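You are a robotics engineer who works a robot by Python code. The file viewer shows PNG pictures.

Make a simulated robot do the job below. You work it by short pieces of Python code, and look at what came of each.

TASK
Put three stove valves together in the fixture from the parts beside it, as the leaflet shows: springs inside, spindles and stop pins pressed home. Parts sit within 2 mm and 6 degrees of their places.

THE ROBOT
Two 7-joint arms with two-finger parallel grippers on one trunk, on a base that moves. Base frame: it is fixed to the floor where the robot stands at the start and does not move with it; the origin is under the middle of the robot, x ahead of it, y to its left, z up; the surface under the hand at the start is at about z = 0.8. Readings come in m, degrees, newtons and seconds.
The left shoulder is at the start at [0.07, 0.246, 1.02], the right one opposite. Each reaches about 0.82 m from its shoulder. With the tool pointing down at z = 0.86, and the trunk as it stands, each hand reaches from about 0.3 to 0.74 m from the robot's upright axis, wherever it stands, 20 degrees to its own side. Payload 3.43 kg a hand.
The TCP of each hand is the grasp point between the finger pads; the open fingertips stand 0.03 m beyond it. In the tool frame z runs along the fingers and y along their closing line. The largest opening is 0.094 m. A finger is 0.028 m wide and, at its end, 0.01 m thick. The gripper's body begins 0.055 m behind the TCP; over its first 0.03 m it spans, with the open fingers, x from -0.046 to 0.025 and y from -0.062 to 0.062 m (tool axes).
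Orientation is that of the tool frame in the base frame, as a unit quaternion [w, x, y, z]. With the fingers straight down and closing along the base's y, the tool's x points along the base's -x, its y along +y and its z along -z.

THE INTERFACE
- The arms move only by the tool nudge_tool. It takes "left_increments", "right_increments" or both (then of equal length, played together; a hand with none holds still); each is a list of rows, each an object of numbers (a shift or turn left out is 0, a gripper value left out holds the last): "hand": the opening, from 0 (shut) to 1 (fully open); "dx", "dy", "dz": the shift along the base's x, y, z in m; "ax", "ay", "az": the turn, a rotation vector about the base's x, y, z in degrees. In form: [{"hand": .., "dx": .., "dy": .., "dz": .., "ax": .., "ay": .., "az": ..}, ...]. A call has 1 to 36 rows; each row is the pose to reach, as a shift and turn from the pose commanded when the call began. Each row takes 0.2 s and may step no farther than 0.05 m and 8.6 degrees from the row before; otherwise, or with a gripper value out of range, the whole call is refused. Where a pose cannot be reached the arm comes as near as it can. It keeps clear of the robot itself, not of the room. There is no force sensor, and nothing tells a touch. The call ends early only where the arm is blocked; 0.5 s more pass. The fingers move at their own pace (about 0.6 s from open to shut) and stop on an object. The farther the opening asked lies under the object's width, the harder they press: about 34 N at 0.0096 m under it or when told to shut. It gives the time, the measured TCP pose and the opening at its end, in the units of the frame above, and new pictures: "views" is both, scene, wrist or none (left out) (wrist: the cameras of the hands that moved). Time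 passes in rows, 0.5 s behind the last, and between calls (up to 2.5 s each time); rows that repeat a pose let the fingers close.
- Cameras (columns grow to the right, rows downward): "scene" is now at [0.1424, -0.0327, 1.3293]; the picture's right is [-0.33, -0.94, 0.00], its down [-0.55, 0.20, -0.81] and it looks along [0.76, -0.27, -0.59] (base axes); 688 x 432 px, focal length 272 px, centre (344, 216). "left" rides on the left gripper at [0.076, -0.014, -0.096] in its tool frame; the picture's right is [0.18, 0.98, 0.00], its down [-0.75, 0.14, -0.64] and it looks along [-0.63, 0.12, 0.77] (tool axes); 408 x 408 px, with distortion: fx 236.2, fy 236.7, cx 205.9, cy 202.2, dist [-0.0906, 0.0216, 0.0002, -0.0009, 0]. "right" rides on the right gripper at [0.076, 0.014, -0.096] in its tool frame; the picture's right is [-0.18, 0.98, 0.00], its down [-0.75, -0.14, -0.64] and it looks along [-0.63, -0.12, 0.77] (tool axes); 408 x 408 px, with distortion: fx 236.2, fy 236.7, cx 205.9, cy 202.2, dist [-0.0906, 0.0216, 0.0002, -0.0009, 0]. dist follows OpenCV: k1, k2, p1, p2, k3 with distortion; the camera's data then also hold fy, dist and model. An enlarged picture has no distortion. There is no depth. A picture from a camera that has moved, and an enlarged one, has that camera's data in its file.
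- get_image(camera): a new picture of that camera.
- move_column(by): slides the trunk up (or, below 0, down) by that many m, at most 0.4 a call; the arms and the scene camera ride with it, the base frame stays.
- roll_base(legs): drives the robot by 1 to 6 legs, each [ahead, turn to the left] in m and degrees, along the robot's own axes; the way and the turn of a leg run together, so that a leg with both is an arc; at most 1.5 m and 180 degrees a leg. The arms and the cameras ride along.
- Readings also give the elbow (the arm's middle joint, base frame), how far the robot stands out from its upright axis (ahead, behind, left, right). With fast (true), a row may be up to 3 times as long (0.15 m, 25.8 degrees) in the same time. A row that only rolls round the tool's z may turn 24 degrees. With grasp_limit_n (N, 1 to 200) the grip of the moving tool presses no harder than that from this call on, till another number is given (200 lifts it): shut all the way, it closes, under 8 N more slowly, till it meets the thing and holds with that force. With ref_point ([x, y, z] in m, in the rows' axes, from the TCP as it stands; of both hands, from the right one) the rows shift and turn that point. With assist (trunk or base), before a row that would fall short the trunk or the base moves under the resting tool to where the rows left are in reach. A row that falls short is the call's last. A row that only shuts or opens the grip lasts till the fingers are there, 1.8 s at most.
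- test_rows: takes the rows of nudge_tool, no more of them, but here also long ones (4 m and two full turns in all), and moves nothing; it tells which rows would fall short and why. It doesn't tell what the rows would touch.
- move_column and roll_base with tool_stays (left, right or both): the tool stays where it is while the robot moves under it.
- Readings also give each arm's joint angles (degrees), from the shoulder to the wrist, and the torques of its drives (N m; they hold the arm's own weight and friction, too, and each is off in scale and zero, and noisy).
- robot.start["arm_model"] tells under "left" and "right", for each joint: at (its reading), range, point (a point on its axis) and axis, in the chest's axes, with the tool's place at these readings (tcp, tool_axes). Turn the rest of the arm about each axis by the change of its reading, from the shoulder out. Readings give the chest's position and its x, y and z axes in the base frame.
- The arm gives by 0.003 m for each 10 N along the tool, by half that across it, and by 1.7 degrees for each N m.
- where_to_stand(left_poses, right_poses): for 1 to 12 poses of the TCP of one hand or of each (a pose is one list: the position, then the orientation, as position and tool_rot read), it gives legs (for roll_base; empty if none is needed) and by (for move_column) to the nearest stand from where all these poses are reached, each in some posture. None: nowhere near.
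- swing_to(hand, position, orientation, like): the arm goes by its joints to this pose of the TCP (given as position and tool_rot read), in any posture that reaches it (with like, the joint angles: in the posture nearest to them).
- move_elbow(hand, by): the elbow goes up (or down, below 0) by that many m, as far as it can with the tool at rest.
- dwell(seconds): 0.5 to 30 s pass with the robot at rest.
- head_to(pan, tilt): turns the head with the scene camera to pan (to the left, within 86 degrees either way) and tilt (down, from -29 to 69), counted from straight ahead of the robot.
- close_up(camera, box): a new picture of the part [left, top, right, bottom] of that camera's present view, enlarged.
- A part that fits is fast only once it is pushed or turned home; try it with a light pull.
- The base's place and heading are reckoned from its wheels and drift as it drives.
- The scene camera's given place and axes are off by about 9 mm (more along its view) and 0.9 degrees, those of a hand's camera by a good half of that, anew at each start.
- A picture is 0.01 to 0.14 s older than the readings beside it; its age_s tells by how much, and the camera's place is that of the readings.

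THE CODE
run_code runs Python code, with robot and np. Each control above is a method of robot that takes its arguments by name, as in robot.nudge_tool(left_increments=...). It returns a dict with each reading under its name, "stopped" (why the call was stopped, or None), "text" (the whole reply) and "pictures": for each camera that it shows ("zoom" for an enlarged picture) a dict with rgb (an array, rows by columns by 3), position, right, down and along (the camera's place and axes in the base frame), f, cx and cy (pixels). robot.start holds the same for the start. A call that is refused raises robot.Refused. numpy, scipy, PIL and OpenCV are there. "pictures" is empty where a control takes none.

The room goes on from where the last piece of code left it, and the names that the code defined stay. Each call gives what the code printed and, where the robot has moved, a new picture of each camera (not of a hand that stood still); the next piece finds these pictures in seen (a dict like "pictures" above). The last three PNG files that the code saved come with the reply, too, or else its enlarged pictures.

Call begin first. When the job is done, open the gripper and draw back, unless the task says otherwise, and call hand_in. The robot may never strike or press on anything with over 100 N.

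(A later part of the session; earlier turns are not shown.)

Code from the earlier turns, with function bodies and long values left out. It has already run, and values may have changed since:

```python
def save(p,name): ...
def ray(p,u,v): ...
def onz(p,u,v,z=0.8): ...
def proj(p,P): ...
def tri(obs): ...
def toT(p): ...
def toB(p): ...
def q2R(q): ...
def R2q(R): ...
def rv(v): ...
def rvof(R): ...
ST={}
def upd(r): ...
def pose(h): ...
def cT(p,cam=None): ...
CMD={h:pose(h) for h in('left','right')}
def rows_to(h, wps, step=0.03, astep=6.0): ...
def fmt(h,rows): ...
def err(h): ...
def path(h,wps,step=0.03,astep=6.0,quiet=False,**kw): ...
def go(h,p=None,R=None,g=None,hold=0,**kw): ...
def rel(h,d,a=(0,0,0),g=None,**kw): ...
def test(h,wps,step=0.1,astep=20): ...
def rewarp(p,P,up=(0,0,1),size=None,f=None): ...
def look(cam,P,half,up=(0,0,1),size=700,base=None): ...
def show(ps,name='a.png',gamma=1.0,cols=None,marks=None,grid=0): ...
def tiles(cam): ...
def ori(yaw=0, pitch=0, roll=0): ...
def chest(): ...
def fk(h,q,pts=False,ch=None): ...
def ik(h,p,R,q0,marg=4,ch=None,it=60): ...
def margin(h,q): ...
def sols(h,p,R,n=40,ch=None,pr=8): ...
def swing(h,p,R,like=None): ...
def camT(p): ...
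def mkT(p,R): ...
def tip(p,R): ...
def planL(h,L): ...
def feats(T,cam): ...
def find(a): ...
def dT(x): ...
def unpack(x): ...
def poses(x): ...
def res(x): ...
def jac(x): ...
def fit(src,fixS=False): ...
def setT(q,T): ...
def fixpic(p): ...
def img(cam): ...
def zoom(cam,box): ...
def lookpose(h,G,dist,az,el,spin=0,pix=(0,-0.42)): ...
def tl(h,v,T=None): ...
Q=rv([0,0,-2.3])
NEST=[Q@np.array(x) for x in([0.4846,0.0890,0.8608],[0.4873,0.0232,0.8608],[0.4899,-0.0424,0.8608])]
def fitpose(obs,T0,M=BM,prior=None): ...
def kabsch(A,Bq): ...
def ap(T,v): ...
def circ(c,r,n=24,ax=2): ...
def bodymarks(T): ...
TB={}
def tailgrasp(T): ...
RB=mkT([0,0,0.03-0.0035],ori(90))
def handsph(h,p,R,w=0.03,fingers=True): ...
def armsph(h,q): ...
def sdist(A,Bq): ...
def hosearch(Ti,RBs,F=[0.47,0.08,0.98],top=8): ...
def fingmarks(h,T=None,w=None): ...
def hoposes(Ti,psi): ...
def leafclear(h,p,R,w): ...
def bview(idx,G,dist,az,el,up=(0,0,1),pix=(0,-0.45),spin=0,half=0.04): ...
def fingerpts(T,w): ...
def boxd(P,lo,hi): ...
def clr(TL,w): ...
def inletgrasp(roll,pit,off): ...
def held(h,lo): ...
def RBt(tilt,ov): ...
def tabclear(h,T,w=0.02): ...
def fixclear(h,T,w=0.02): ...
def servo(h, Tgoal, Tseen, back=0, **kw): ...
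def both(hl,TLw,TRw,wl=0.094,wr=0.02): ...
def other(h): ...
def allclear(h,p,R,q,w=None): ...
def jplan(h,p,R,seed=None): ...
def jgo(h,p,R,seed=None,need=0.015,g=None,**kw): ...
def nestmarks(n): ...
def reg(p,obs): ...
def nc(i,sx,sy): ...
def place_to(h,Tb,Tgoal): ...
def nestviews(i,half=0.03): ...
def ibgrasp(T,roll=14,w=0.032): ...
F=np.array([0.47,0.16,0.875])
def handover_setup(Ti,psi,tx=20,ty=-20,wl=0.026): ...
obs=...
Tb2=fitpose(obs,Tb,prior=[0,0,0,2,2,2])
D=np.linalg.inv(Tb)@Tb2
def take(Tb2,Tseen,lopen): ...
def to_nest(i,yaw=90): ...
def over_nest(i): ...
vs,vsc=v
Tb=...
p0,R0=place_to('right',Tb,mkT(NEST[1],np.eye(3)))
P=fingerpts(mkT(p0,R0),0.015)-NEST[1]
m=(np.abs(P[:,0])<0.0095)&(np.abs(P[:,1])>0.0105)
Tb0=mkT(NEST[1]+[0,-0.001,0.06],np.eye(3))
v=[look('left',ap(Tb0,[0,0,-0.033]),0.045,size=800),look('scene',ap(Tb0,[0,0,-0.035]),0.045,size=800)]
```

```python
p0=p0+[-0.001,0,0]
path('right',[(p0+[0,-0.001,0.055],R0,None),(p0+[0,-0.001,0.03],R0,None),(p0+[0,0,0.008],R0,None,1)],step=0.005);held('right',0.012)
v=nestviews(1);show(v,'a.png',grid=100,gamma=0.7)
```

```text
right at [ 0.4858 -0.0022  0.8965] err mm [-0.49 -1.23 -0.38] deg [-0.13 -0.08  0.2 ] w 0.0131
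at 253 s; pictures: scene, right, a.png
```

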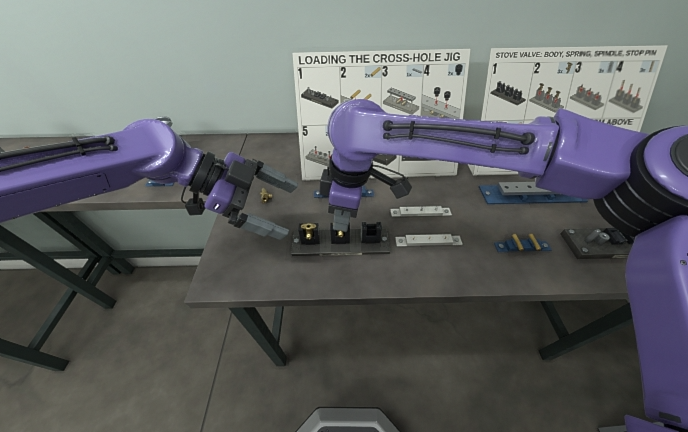

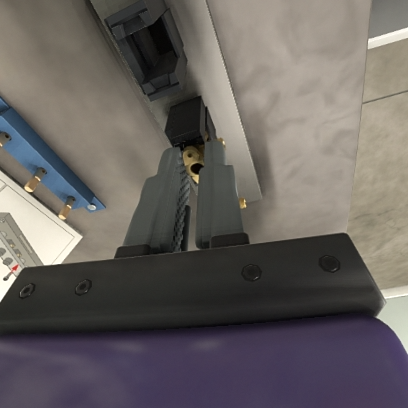

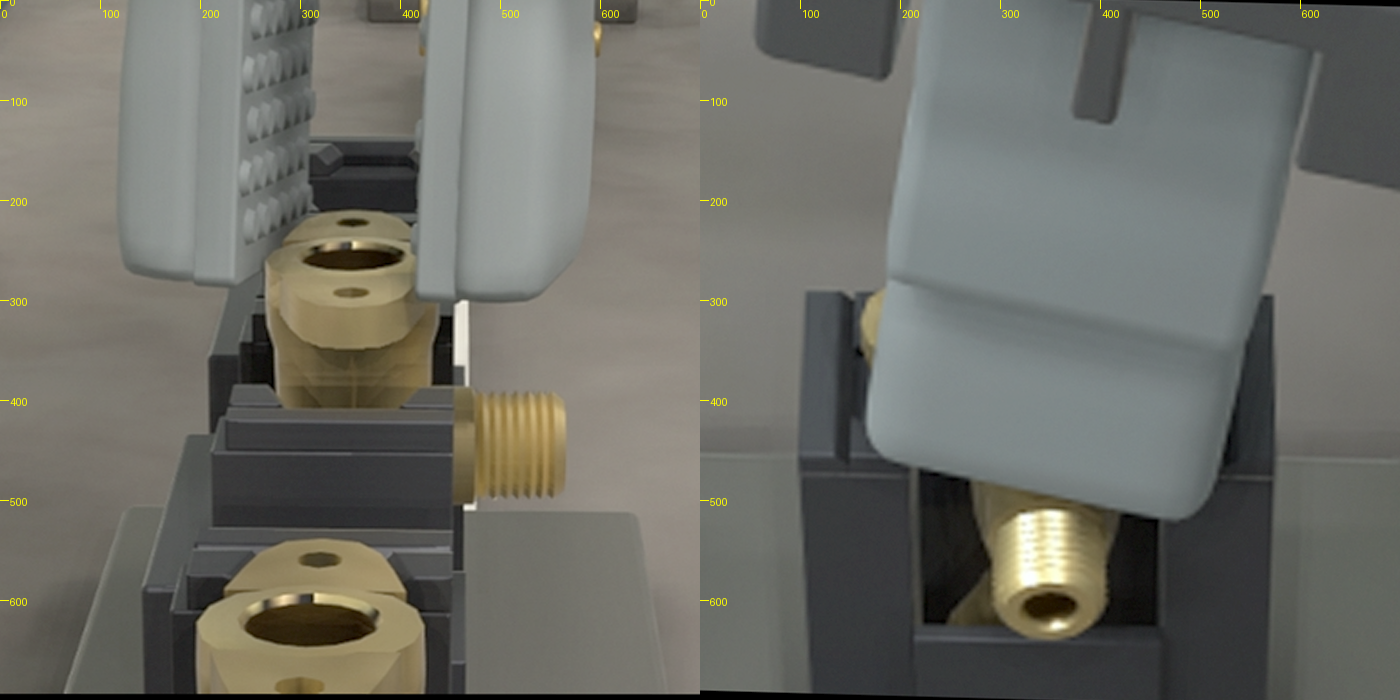

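```python
def seat(i,p1,R1,zrel):
    path('right',[(p1+[0,0,0.008],R1,None),(p1+[0,0,zrel],R1,None,1)],step=0.002)
    go('right',g=0.22,hold=3)
    rel('right',[0,0,0.045],step=0.01)
    v2=nestviews(i);show(v2,'a.png',grid=100,gamma=0.7)
seat(1,p0+[0.0006,0.0009,0],rv([0,0,-1])@R0,0.0036)
```

```text
right at [ 0.4872 -0.0005  0.893 ] err mm [ 0.32 -0.4   0.52] deg [ 0.35 -0.14  0.01] w 0.0131
right at [ 0.4873 -0.0005  0.8928] err mm [ 0.46 -0.41  0.32] deg [ 0.34 -0.14  0.12] w 0.0205
right at [ 0.4873 -0.0005  0.9369] err mm [ 0.46 -0.41 -0.58] deg [0.3  0.01 0.13] w 0.0205
at 257 s; pictures: scene, right, a.png
```

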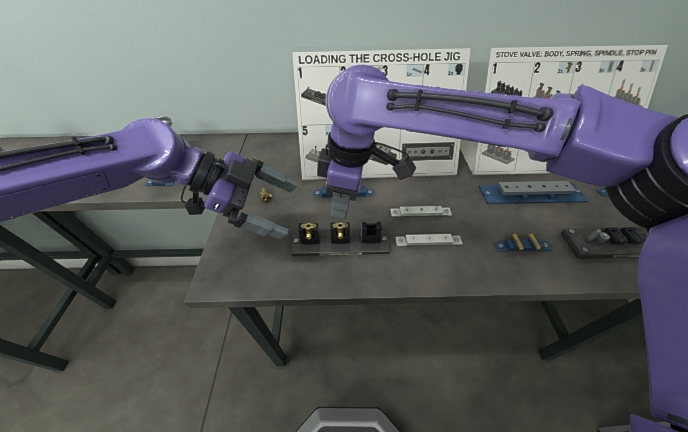

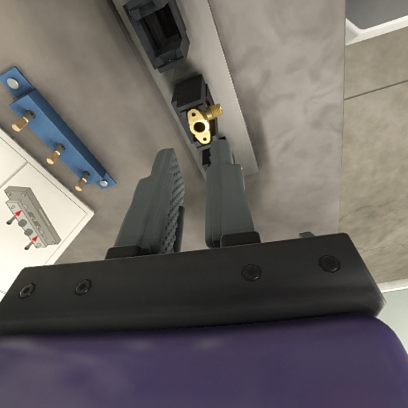

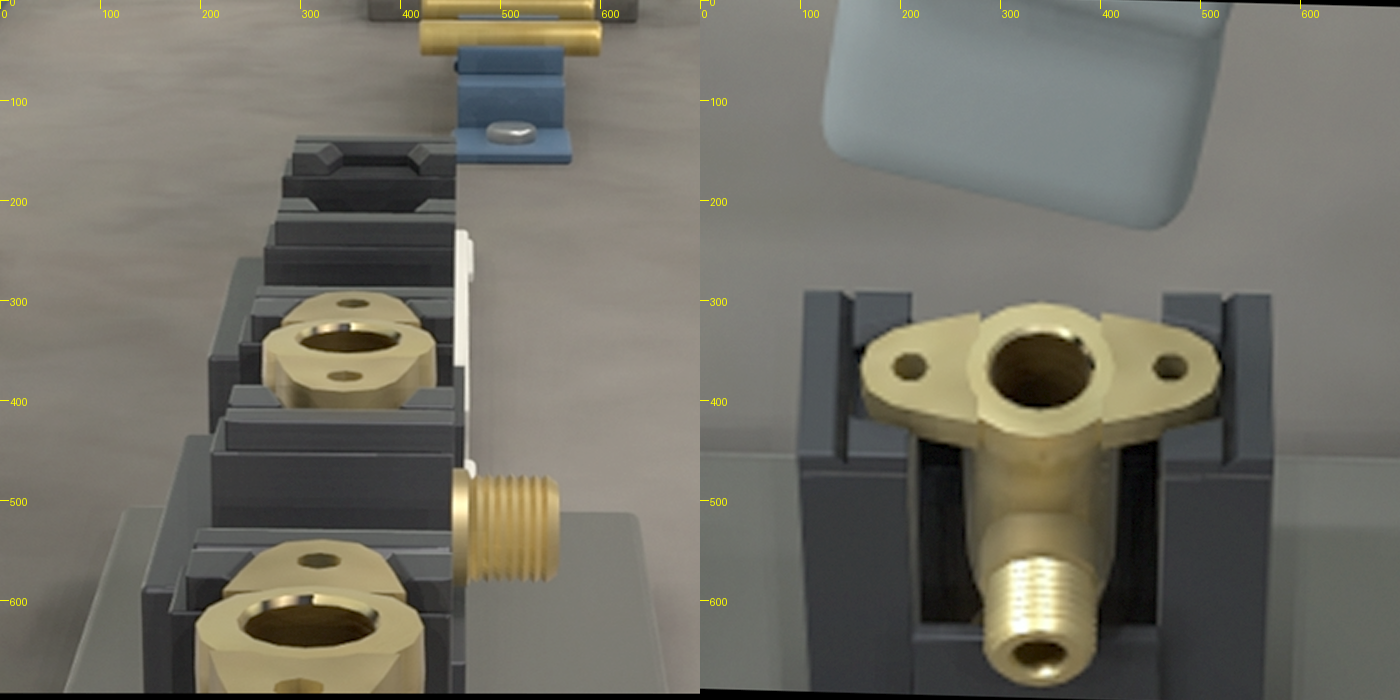

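```python
go('right',[0.47,-0.14,1.0],ori(90),g=0.24)
rel('left',[0,0.08,0.03],g=0.35)
pg,Rg=ibgrasp(TB[2],13);pg=pg+0.001*Rg[:,0]
jgo('left',pg-0.09*Rg[:,2],Rg,seed=[105,25,70,60,-45,-105,-95])
go('left',pg-0.025*Rg[:,2],step=0.015,hold=1)
v=[look('left',ap(TB[2],[0,0,-.022]),0.035,size=700)]
show(v,'a.png',marks=bodymarks(TB[2])+fingmarks('left',(pg,Rg)),grid=100)
```

```text
right at [ 0.4699 -0.1411  0.9993] err mm [-0.1  -1.09 -0.7 ] deg [ 0.15  0.06 -0.16] w 0.022
left at [0.4799 0.1997 0.9678] err mm [ 0.28  0.84 -0.18] deg [-0.15 -0.05 -0.22] w 0.0763
plan [ 108.   14.   69.   47.  -34. -123.  -96.] clear arm,table,fix,leaf,rack [0.18  0.082 0.13  0.075 0.085]
left at [0.6467 0.1665 0.9237] err mm [1.68 0.13 0.22] deg [ 0.1   0.21 -0.  ] w 0.0346
left at [0.6431 0.1799 0.8608] err mm [ 0.74 -0.77  0.66] deg [0.16 0.36 0.01] w 0.0328
at 267 s; pictures: scene, right, left, a.png
```

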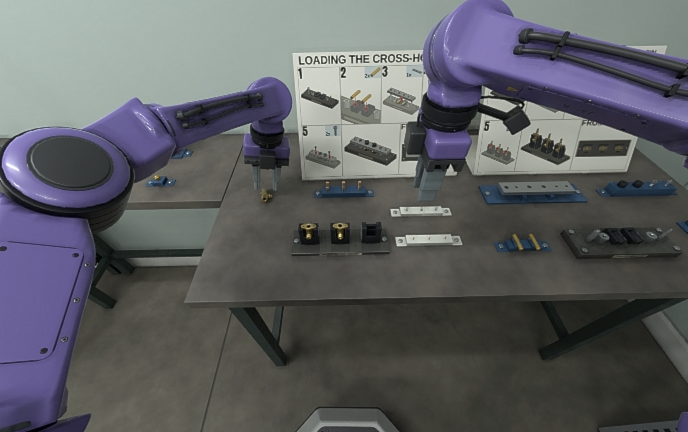

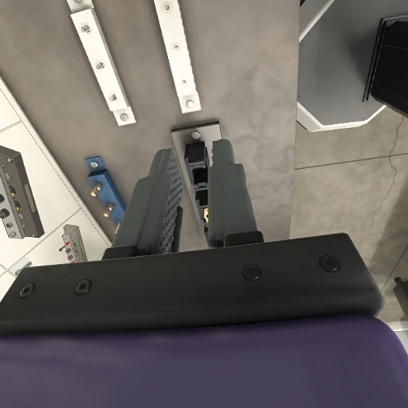

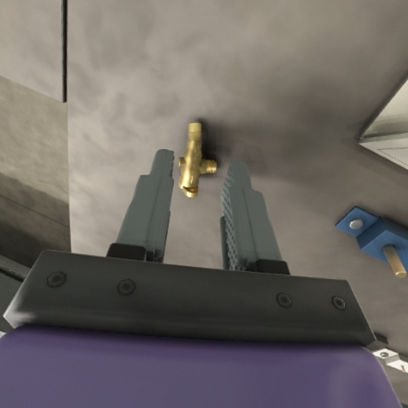

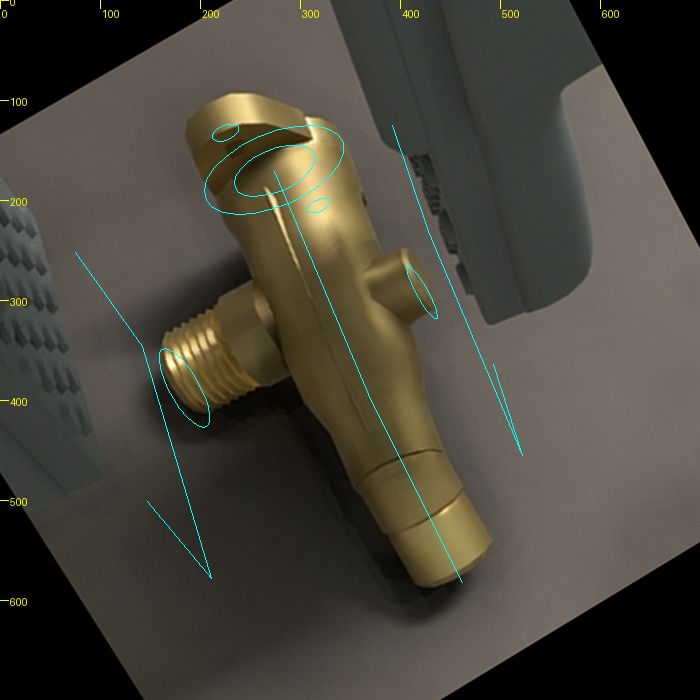

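```python
Ti=np.linalg.inv(mkT(pg,Rg))@TB[2]
pg=pg-0.0015*Rg[:,0]
go('left',pg,step=0.006,hold=1)
go('left',g=0,hold=6,grasp_limit_n=12)
rel('left',[0,0,0.012],step=0.004)
c=tl('left',[0.0,0,0.026],CMD['left'])
v=[look('left',c,0.035,size=700)]
upd(robot.dwell(seconds=4));print(ST['left_width'])
v.append(look('left',c,0.035,size=700))
show(v,'a.png',grid=100,marks=bodymarks(mkT(*v[1]['tool'])@Ti))
o=hosearch(Ti,{90:RB},F=F,top=6)
```

```text
left at [0.6414 0.1852 0.8353] err mm [ 1.52 -0.78 -0.48] deg [ 0.17  0.37 -0.02] w 0.0328
left at [0.6418 0.1855 0.8353] err mm [ 1.91 -0.46 -0.48] deg [-0.25  0.17 -0.  ] w 0.0275
left at [0.6412 0.1856 0.8468] err mm [ 1.28 -0.34 -0.98] deg [-0.25  0.17 -0.  ] w 0.0275
0.0275
31 90 140 35 -20 0.06 0.86 [ 99.  60.  77.  94. -15. -94. -62.] [ 116.    9.   70.  101.  -80.  -41. -122.]
30 90 160 35 -20 0.06 0.85 [101.  74.  75. 110. -29. -67. -67.] [ 116.    9.   70.  101.  -80.  -41. -142.]
22 90 160 20 -20 0.06 0.805 [ 90.  75.  80. 106. -13. -66. -86.] [ 120.   -1.   70.   92.  -64.  -58. -144.]
11 90 -180 35 -20 0.06 0.83 [106.  86.  66. 125. -48. -40. -68.] [ 107.   11.   78.  101.  -85.  -50. -161.]
11 90 160 20 0 0.06 0.798 [ 91.  72.  78. 101.  -6. -74. -68.] [ 110.   -2.   76.   75.  -38.  -74. -161.]
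10 90 -180 20 -20 0.06 0.786 [  92.   86.   72.  120.  -15.  -38. -101.] [ 116.    1.   74.   92.  -68.  -63. -162.]
at 276 s; pictures: scene, left, a.png
```

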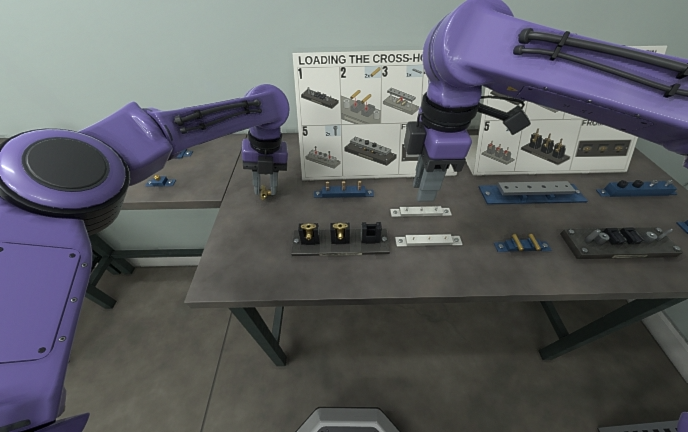

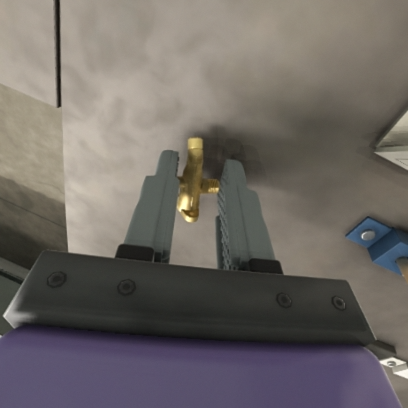

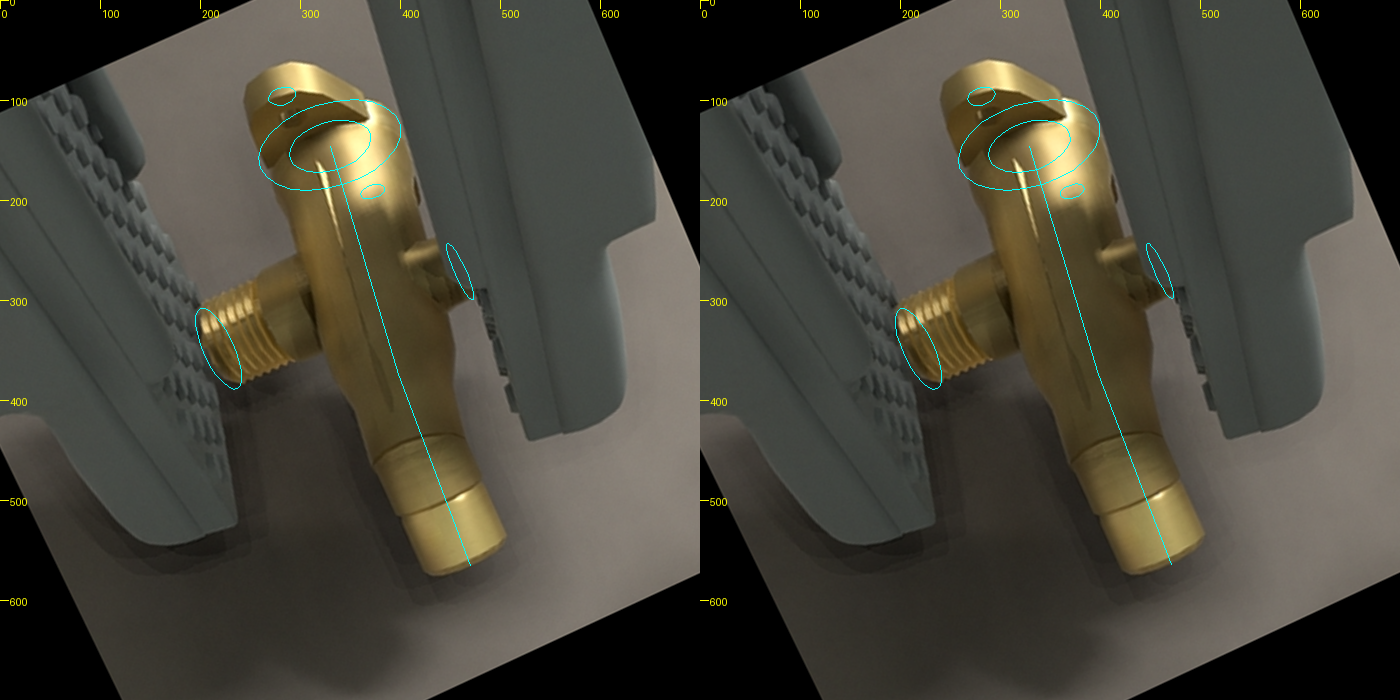

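```python
F=np.array([0.47,0.16,0.88])
Tb,TL,TRr=handover_setup(Ti,150,32,-16)
jgo('right',TRr[:3,3]-0.06*TRr[:3,2],TRr[:3,:3],seed=[116,9,70,101,-70,-50,-130],g=0.24)
go('right',TRr[:3,3]-0.016*TRr[:3,2],step=0.015,hold=1)
v=[look('right',F+[0,0,-0.005],0.03,size=700),look('left',ap(Tb,[0,0,-0.02]),0.035,size=700)]
show(v,'a.png',marks=bodymarks(Tb),grid=100)
```

```text
clear 0.847 0.869 0.064 0.045
left at [0.6407 0.1869 0.9063] err mm [ 0.81  0.98 -1.48] deg [-0.25  0.17 -0.  ] w 0.0275
plan [132.  59.  44. 100.  -0. -80. -73.] clear arm,table,fix,leaf,rack [0.24  0.063 0.083 1.    0.133]
left at [0.4865 0.1891 0.9291] err mm [ 2.15 -0.28  0.5 ] deg [-0.    0.01 -0.05] w 0.0275
left at [0.484  0.1892 0.8781] err mm [-0.39 -0.22 -0.5 ] deg [-0.02 -0.03 -0.15] w 0.0275
plan [ 119.   15.   76.  103.  -64.  -53. -139.] clear arm,table,fix,leaf,rack [0.06  0.117 0.054 0.236 0.159]
right at [0.4469 0.1139 0.9491] err mm [-0.61 -1.05 -0.83] deg [-0.46  0.19 -0.03] w 0.022
right at [0.4591 0.139  0.9133] err mm [ 0.13  1.06 -0.94] deg [-0.39  0.28  0.  ] w 0.022
at 291 s; pictures: scene, right, left, a.png
```

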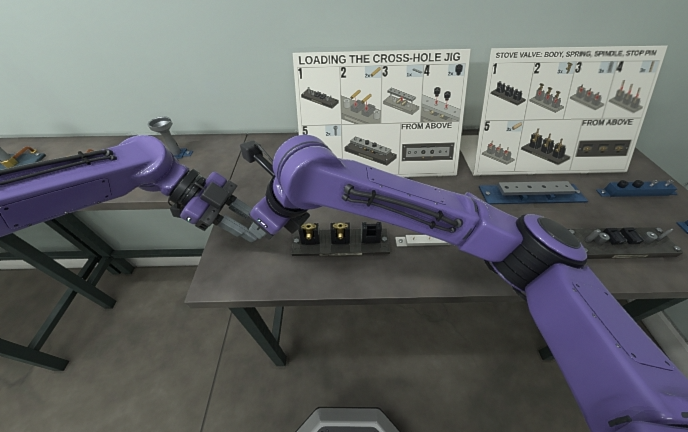

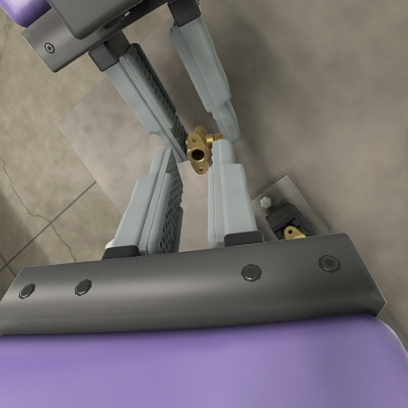

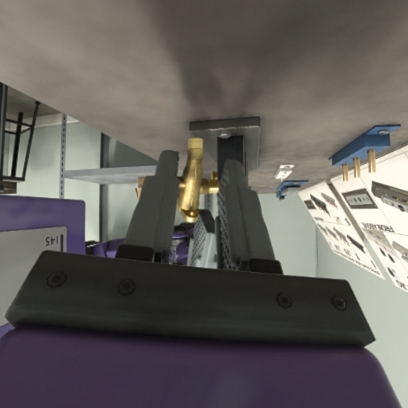

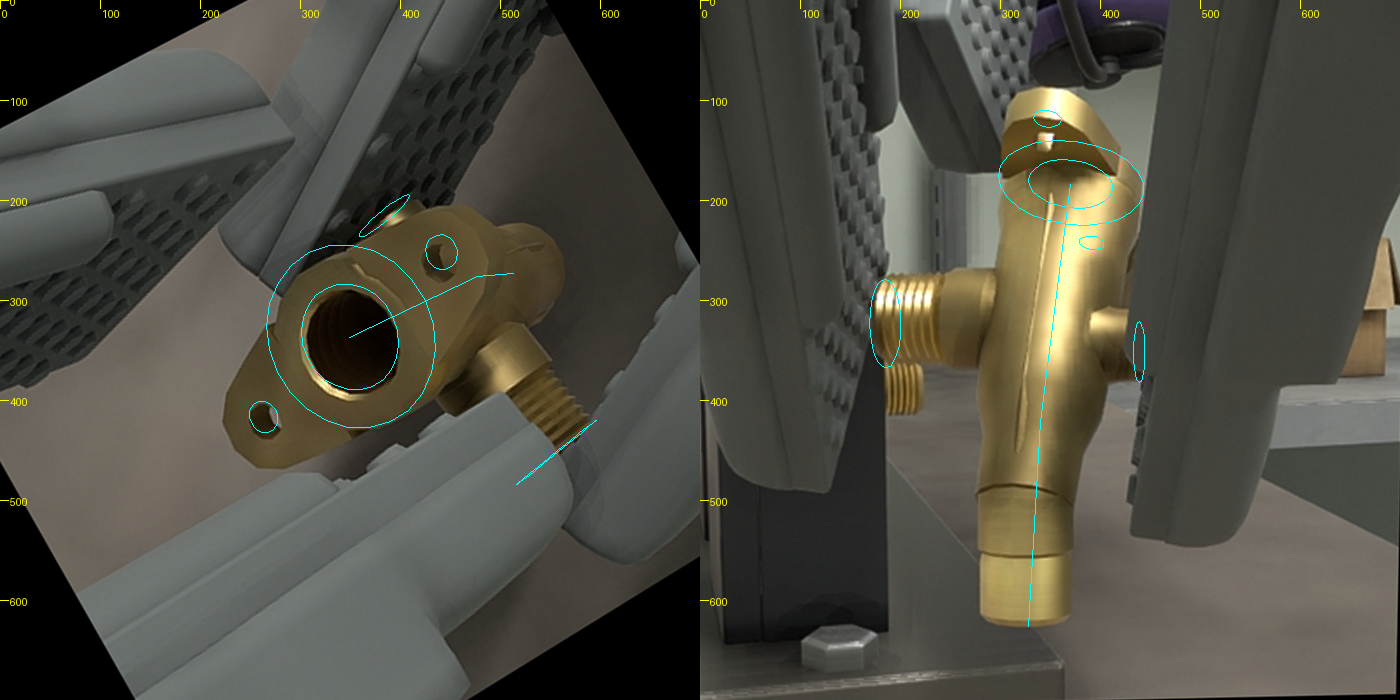

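```python
obs=[(v[0],'bore',350,344),(v[0],'hm',440,262),(v[0],'hp',264,421),(v[1],'noz',325,623),(v[1],'inl',186,320),(v[1],[0,-.0155,-.002],340,103),(v[1],[0,-.0114,-.004],346,141)]
Tb2=fitpose(obs,Tb,prior=[0,0,0,2,2,2]);D=np.linalg.inv(Tb)@Tb2;print(D[:3,3]*1000,rvof(D[:3,:3]))
take(Tb2@mkT([0,0,-0.0008],np.eye(3)),mkT(*v[0]['tool']),0.38)
```

```text
rms mm 0.21
[-0.2217  0.3116  0.2811] [-2.6105 -0.5291  0.516 ]
finger gap 0.003226295603951169
right at [0.4628 0.1436 0.9   ] err mm [-0.17 -1.12 -0.79] deg [-0.37  0.22  0.07] w 0.022
right at [0.4629 0.1443 0.8998] err mm [-0.11 -0.42 -0.99] deg [-0.29  0.25  0.23] w 0.0132
left at [0.4845 0.19   0.8793] err mm [0.1  0.59 0.7 ] deg [0.02 0.05 0.06] w 0.0354
0.0132
at 297 s; pictures: scene, right, left, a.png
```

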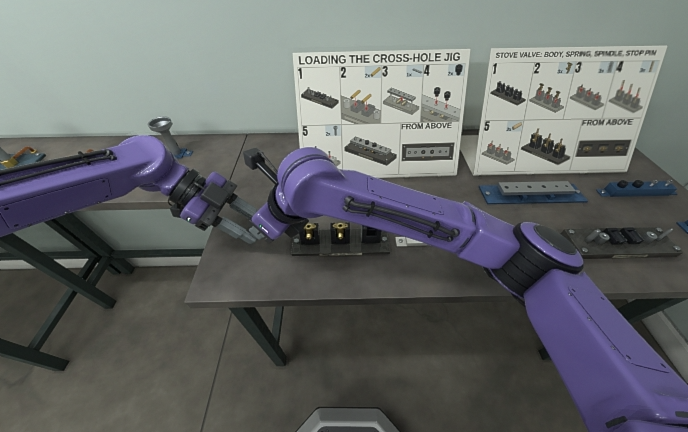

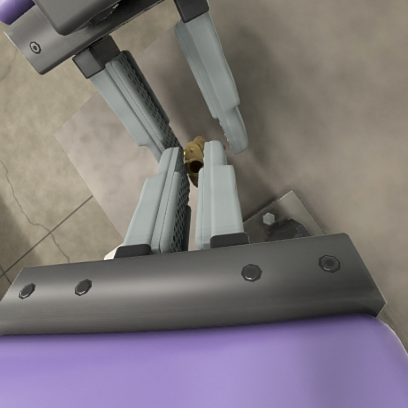

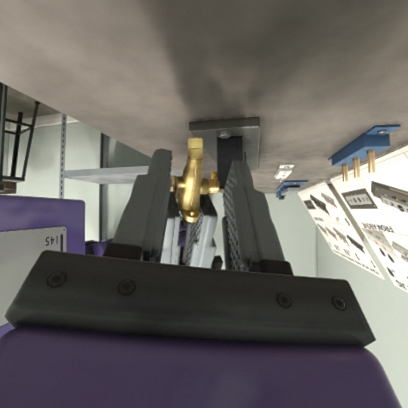

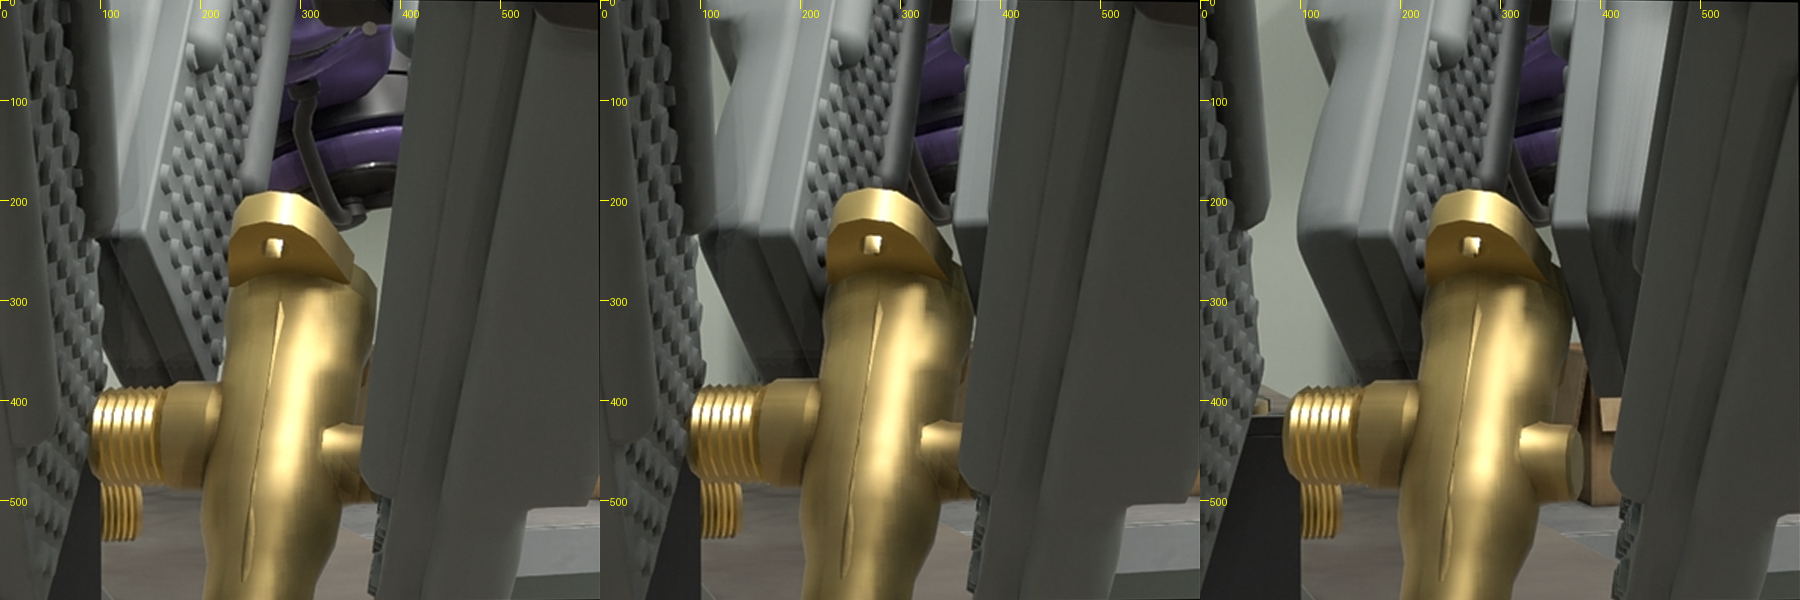

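```python
def cgo(h,p,R=None,need=0.015,**kw):
    R=CMD[h][1] if R is None else R;q=ST[h+'_joint angles'];cl=[]
    for pp,RR,_ in rows_to(h,[(p,R,None)],0.02,8):
        q,ok=ik(h,pp,RR,q);assert ok;cl.append(allclear(h,pp,RR,q))
    c=np.min(cl,0);print('clear',c.round(3));assert c.min()>need
    return go(h,p,R,**kw)
go('left',tl('left',[0,0,-0.035],CMD['left']),step=0.008);held('right',0.012)
cgo('left',CMD['left'][0]+[0,0.09,0.03],need=0.008,g=1)
rel('right',[0,0,0.08],step=0.015);held('right',0.012)
w,c=jplan('right',NEST[2]+[0,0,0.105],ori(90),seed=[110,25,75,95,-35,-100,10]);print([round(tl('right',[0,0,0.08],x[:2])[2],3) for x in w])
assert c>0.02
path('right',w,step=0.015,astep=5);held('right',0.012)
go('right',NEST[2]+[0,0,0.09],hold=1)
v,Tb0=over_nest(2)
```

```text
left at [0.4909 0.2137 0.9014] err mm [ 0.9  -1.03 -0.73] deg [0.02 0.05 0.06] w 0.0354
clear [0.033 0.075 0.111 1.    0.197]
left at [0.4896 0.3044 0.9318] err mm [-0.39 -0.34 -0.33] deg [-0.    0.01 -0.05] w 0.0938
right at [0.4635 0.1441 0.98  ] err mm [ 0.58 -0.61 -0.79] deg [-0.29  0.25  0.23] w 0.0132
plan [ 117.   23.   78.   90.  -30. -109.    7.] clear arm,table,fix,leaf,rack [0.117 0.11  0.047 0.223 0.146]
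[np.float64(0.902), np.float64(0.89), np.float64(0.88), np.float64(0.872), np.float64(0.868), np.float64(0.867), np.float64(0.868), np.float64(0.872), np.float64(0.878), np.float64(0.886)]
right at [ 0.4876 -0.0619  0.9663] err mm [-0.25  0.17  0.5 ] deg [ 0.  -0.   0.3] w 0.0132
right at [ 0.4879 -0.0625  0.9497] err mm [ 0.13 -0.43 -1.1 ] deg [ 0.  -0.   0.3] w 0.0132
plan [121.  52.  60. 111. -19. -48. -55.] clear arm,table,fix,leaf,rack [0.069 0.096 0.046 0.174 0.111]
left at [0.4809 0.0526 0.9394] err mm [ 1.25 -0.57  1.42] deg [ 0.37 -0.14 -0.14] w 0.0938
at 313 s; pictures: scene, right, left, a.png
```

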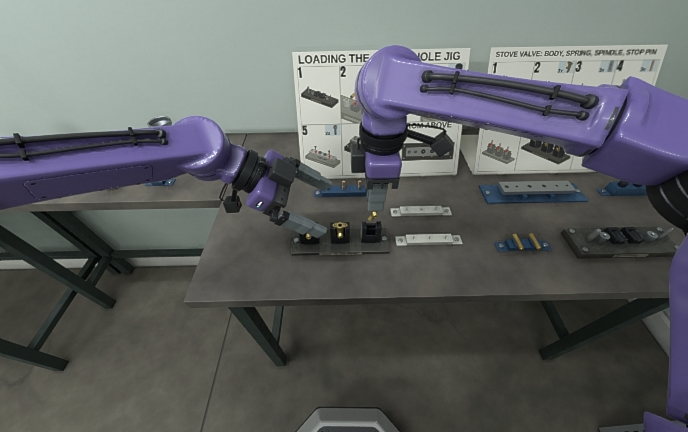

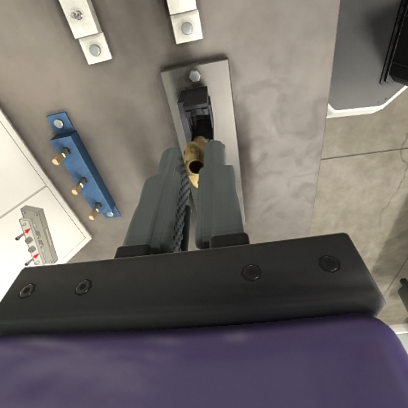

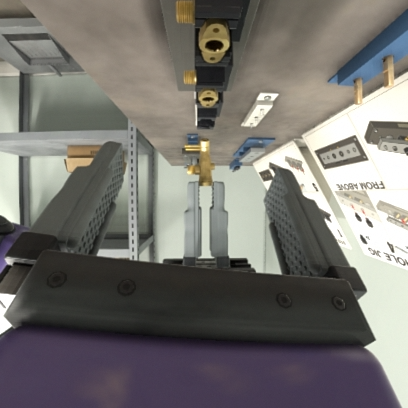

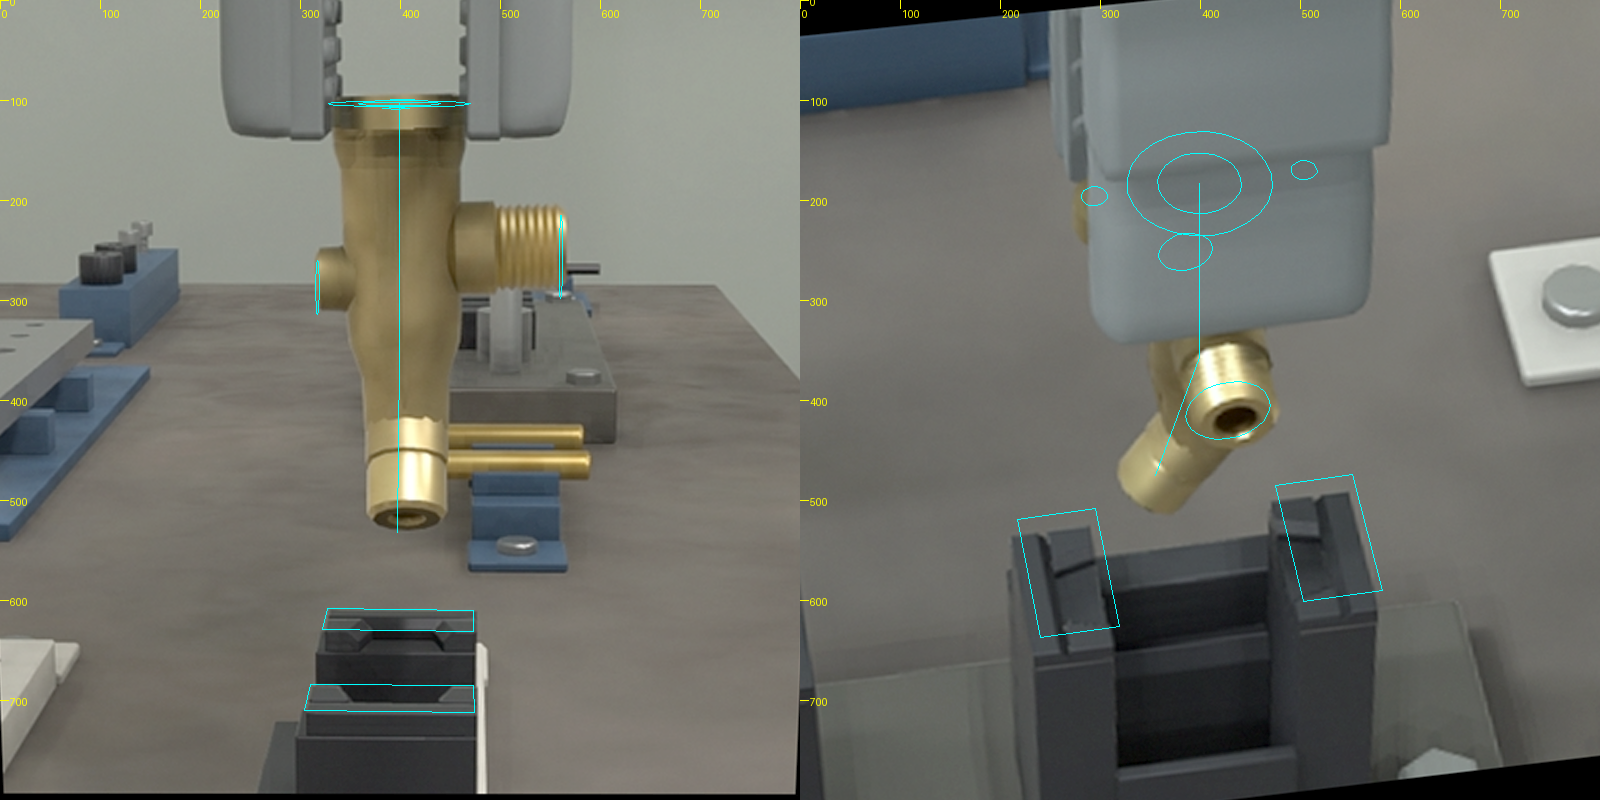

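```python
vs,vsc=v
reg(vsc,[(nc(2,-1,1),(235,654)),(nc(2,1,1),(212,536)),(nc(2,-1,-1),(577,609)),(nc(2,1,-1),(548,493))])
reg(vs,[(nc(2,1,1),(305,712)),(nc(2,-1,1),(476,714))])
Tb=fitpose([(vsc,'inl',439,419),(vsc,'noz',352,484),(vsc,[0,.0155,-.001],272,215),(vs,'bore',398,95),(vs,'inl',567,248),(vs,'boss',317,279),(vs,'noz',407,519)],Tb0,prior=[0,0,0,0,0,10])
print((Tb[:3,3]-NEST[2])*1000,rvof(Tb[:3,:3]))
p0,R0=place_to('right',Tb,mkT(NEST[2],np.eye(3)))
P=fingerpts(mkT(p0,R0),0.015)-NEST[2];m=(np.abs(P[:,0])<0.0095)&(np.abs(P[:,1])>0.0105);print('finger low over rim',P[m,2].min())
path('right',[(p0+[0,-0.001,0.058],R0,None),(p0+[0,-0.001,0.03],R0,None),(p0+[0,0,0.009],R0,None,1)],step=0.005);held('right',0.012)
v=nestviews(2);show(v,'a.png',grid=100,gamma=0.7)
```

```text
reg [-5.2 17.5] 0.6
reg [1.3 1.4] 0.6
rms mm 0.24
[-0.4597 -2.1565 64.0885] [2.3996 0.4738 1.0625]
finger low over rim -0.004841754405432663
right at [ 0.4879 -0.0587  0.8934] err mm [-0.22  0.1  -2.2 ] deg [0.41 0.   0.24] w 0.0132
at 316 s; pictures: scene, right, a.png
```

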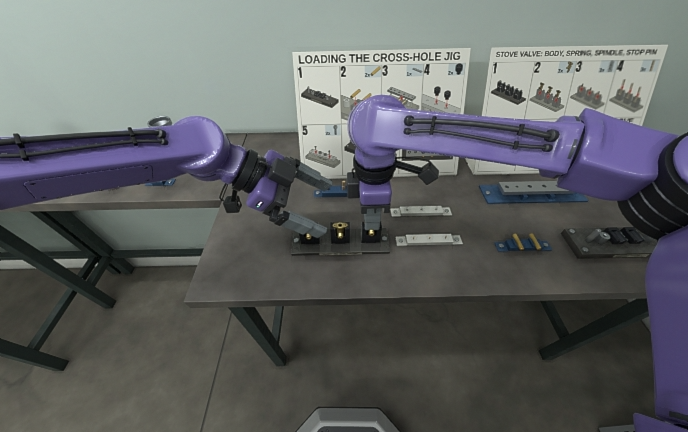

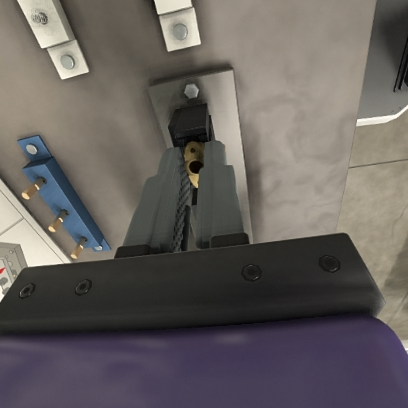

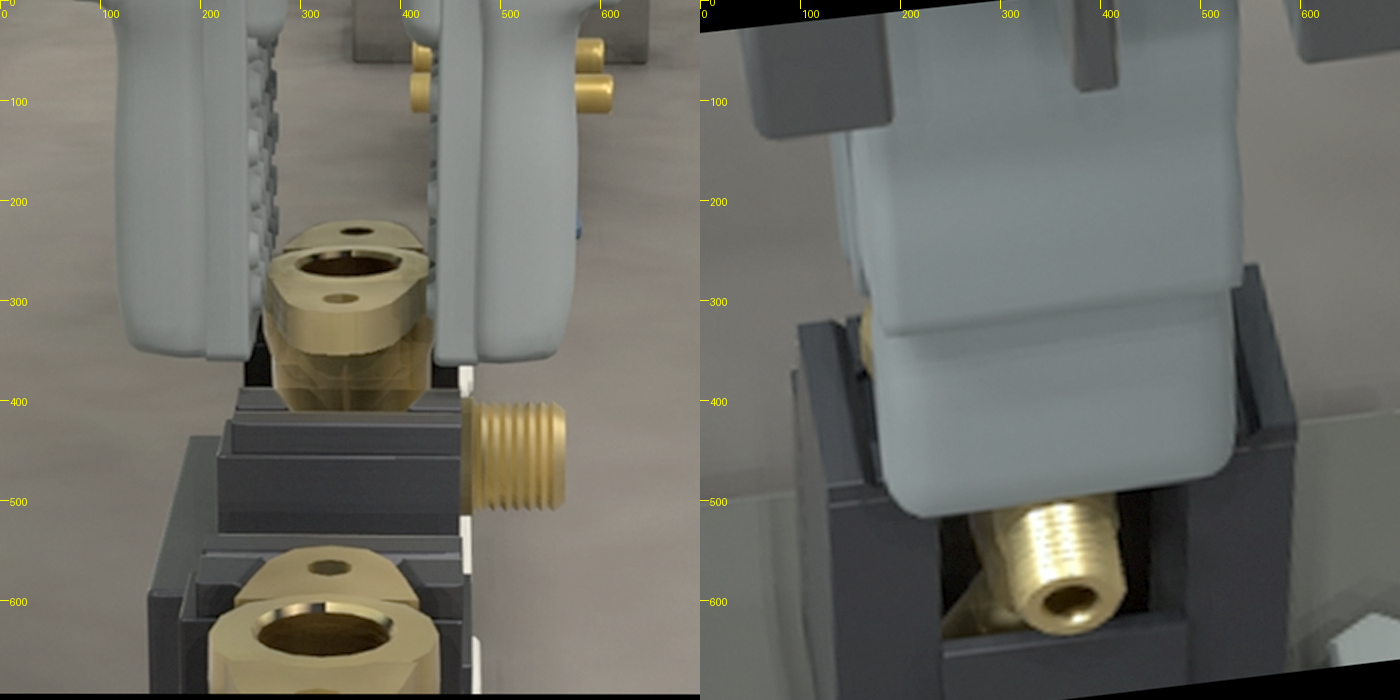

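```python
seat(2,p0+[-0.0003,-0.0006,0],rv([0,0,1.2])@R0,0.005)
```

```text
right at [ 0.4877 -0.0603  0.8912] err mm [-0.12 -0.91 -0.4 ] deg [ 0.51 -0.02  0.06] w 0.0132
right at [ 0.489  -0.0598  0.8898] err mm [ 1.19 -0.45 -1.8 ] deg [0.1  0.17 0.06] w 0.0205
right at [ 0.4879 -0.0597  0.9359] err mm [ 0.14 -0.3  -0.7 ] deg [0.1  0.17 0.06] w 0.0205
at 320 s; pictures: scene, right, a.png
```

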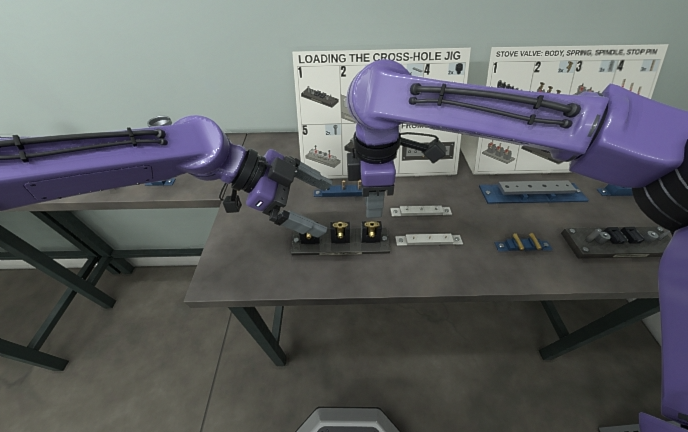

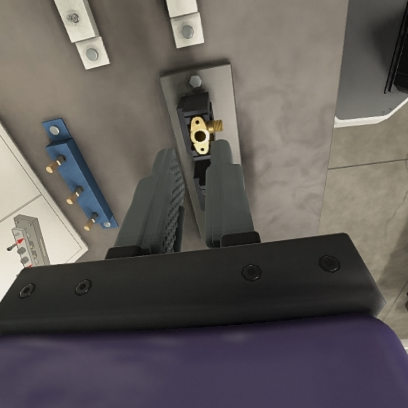

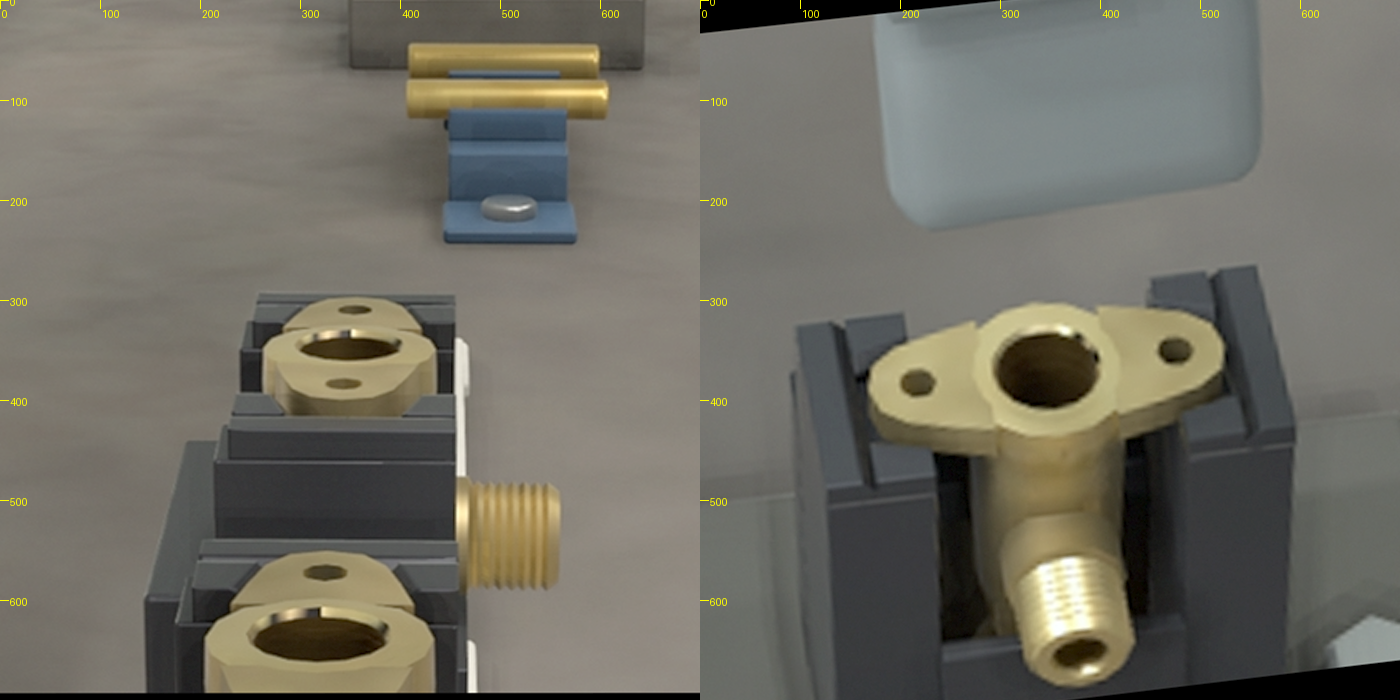

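```python
cgo('left',[0.47,0.2,0.99])
SPR=[Q@np.array([0.575,-0.18+d,0.82]) for d in(0.04,0,-0.04)];print(SPR)
Gs=np.array([0.568,-0.203,0.82]);Gp=np.array([0.482,-0.2,0.815])
jgo('right',[0.5,-0.2,0.98],ori(0,10),seed=[125,45,60,100,-30,-100,80],g=1)
p,R=lookpose('right',Gs,0.19,0,80,0,(0,-0.45));jgo('right',p,R)
SV=[look('right',Gs,0.055,up=(1,0,0),size=900)]
p,R=lookpose('right',Gs,0.2,0,25,0,(0,-0.45));jgo('right',p,R)
SV.append(look('right',Gs,0.055,size=900))
show(SV,'a.png',grid=100)
```

```text
clear [0.064 0.105 0.063 0.197 0.123]
left at [0.4712 0.1993 0.989 ] err mm [ 1.18 -0.69 -1.  ] deg [ 0.05 -0.1  -0.07] w 0.0938
[array([ 0.5689, -0.163 ,  0.82  ]), array([ 0.5673, -0.2029,  0.82  ]), array([ 0.5657, -0.2429,  0.82  ])]
plan [132.  45.  63. 103. -38. -99.  81.] clear arm,table,fix,leaf,rack [0.197 0.113 0.049 0.21  0.134]
right at [ 0.4998 -0.2009  0.9796] err mm [-0.22 -0.89 -0.4 ] deg [ 0.11 -0.24 -0.14] w 0.0939
plan [ 114.   24.   59.   63.  -24. -106.   52.] clear arm,table,fix,leaf,rack [0.305 0.068 0.098 0.102 0.098]
right at [ 0.6016 -0.2091  0.9026] err mm [0.76 0.23 0.14] deg [-0.01 -0.16  0.26] w 0.0939
plan [ 133.   56.   46.  133. -112.  -67.   97.] clear arm,table,fix,leaf,rack [0.305 0.034 0.068 0.103 0.126]
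right at [ 0.5094 -0.2095  0.8973] err mm [-0.75 -0.17 -1.09] deg [ 0.03 -0.05  0.15] w 0.0939
at 332 s; pictures: scene, right, left, a.png
```

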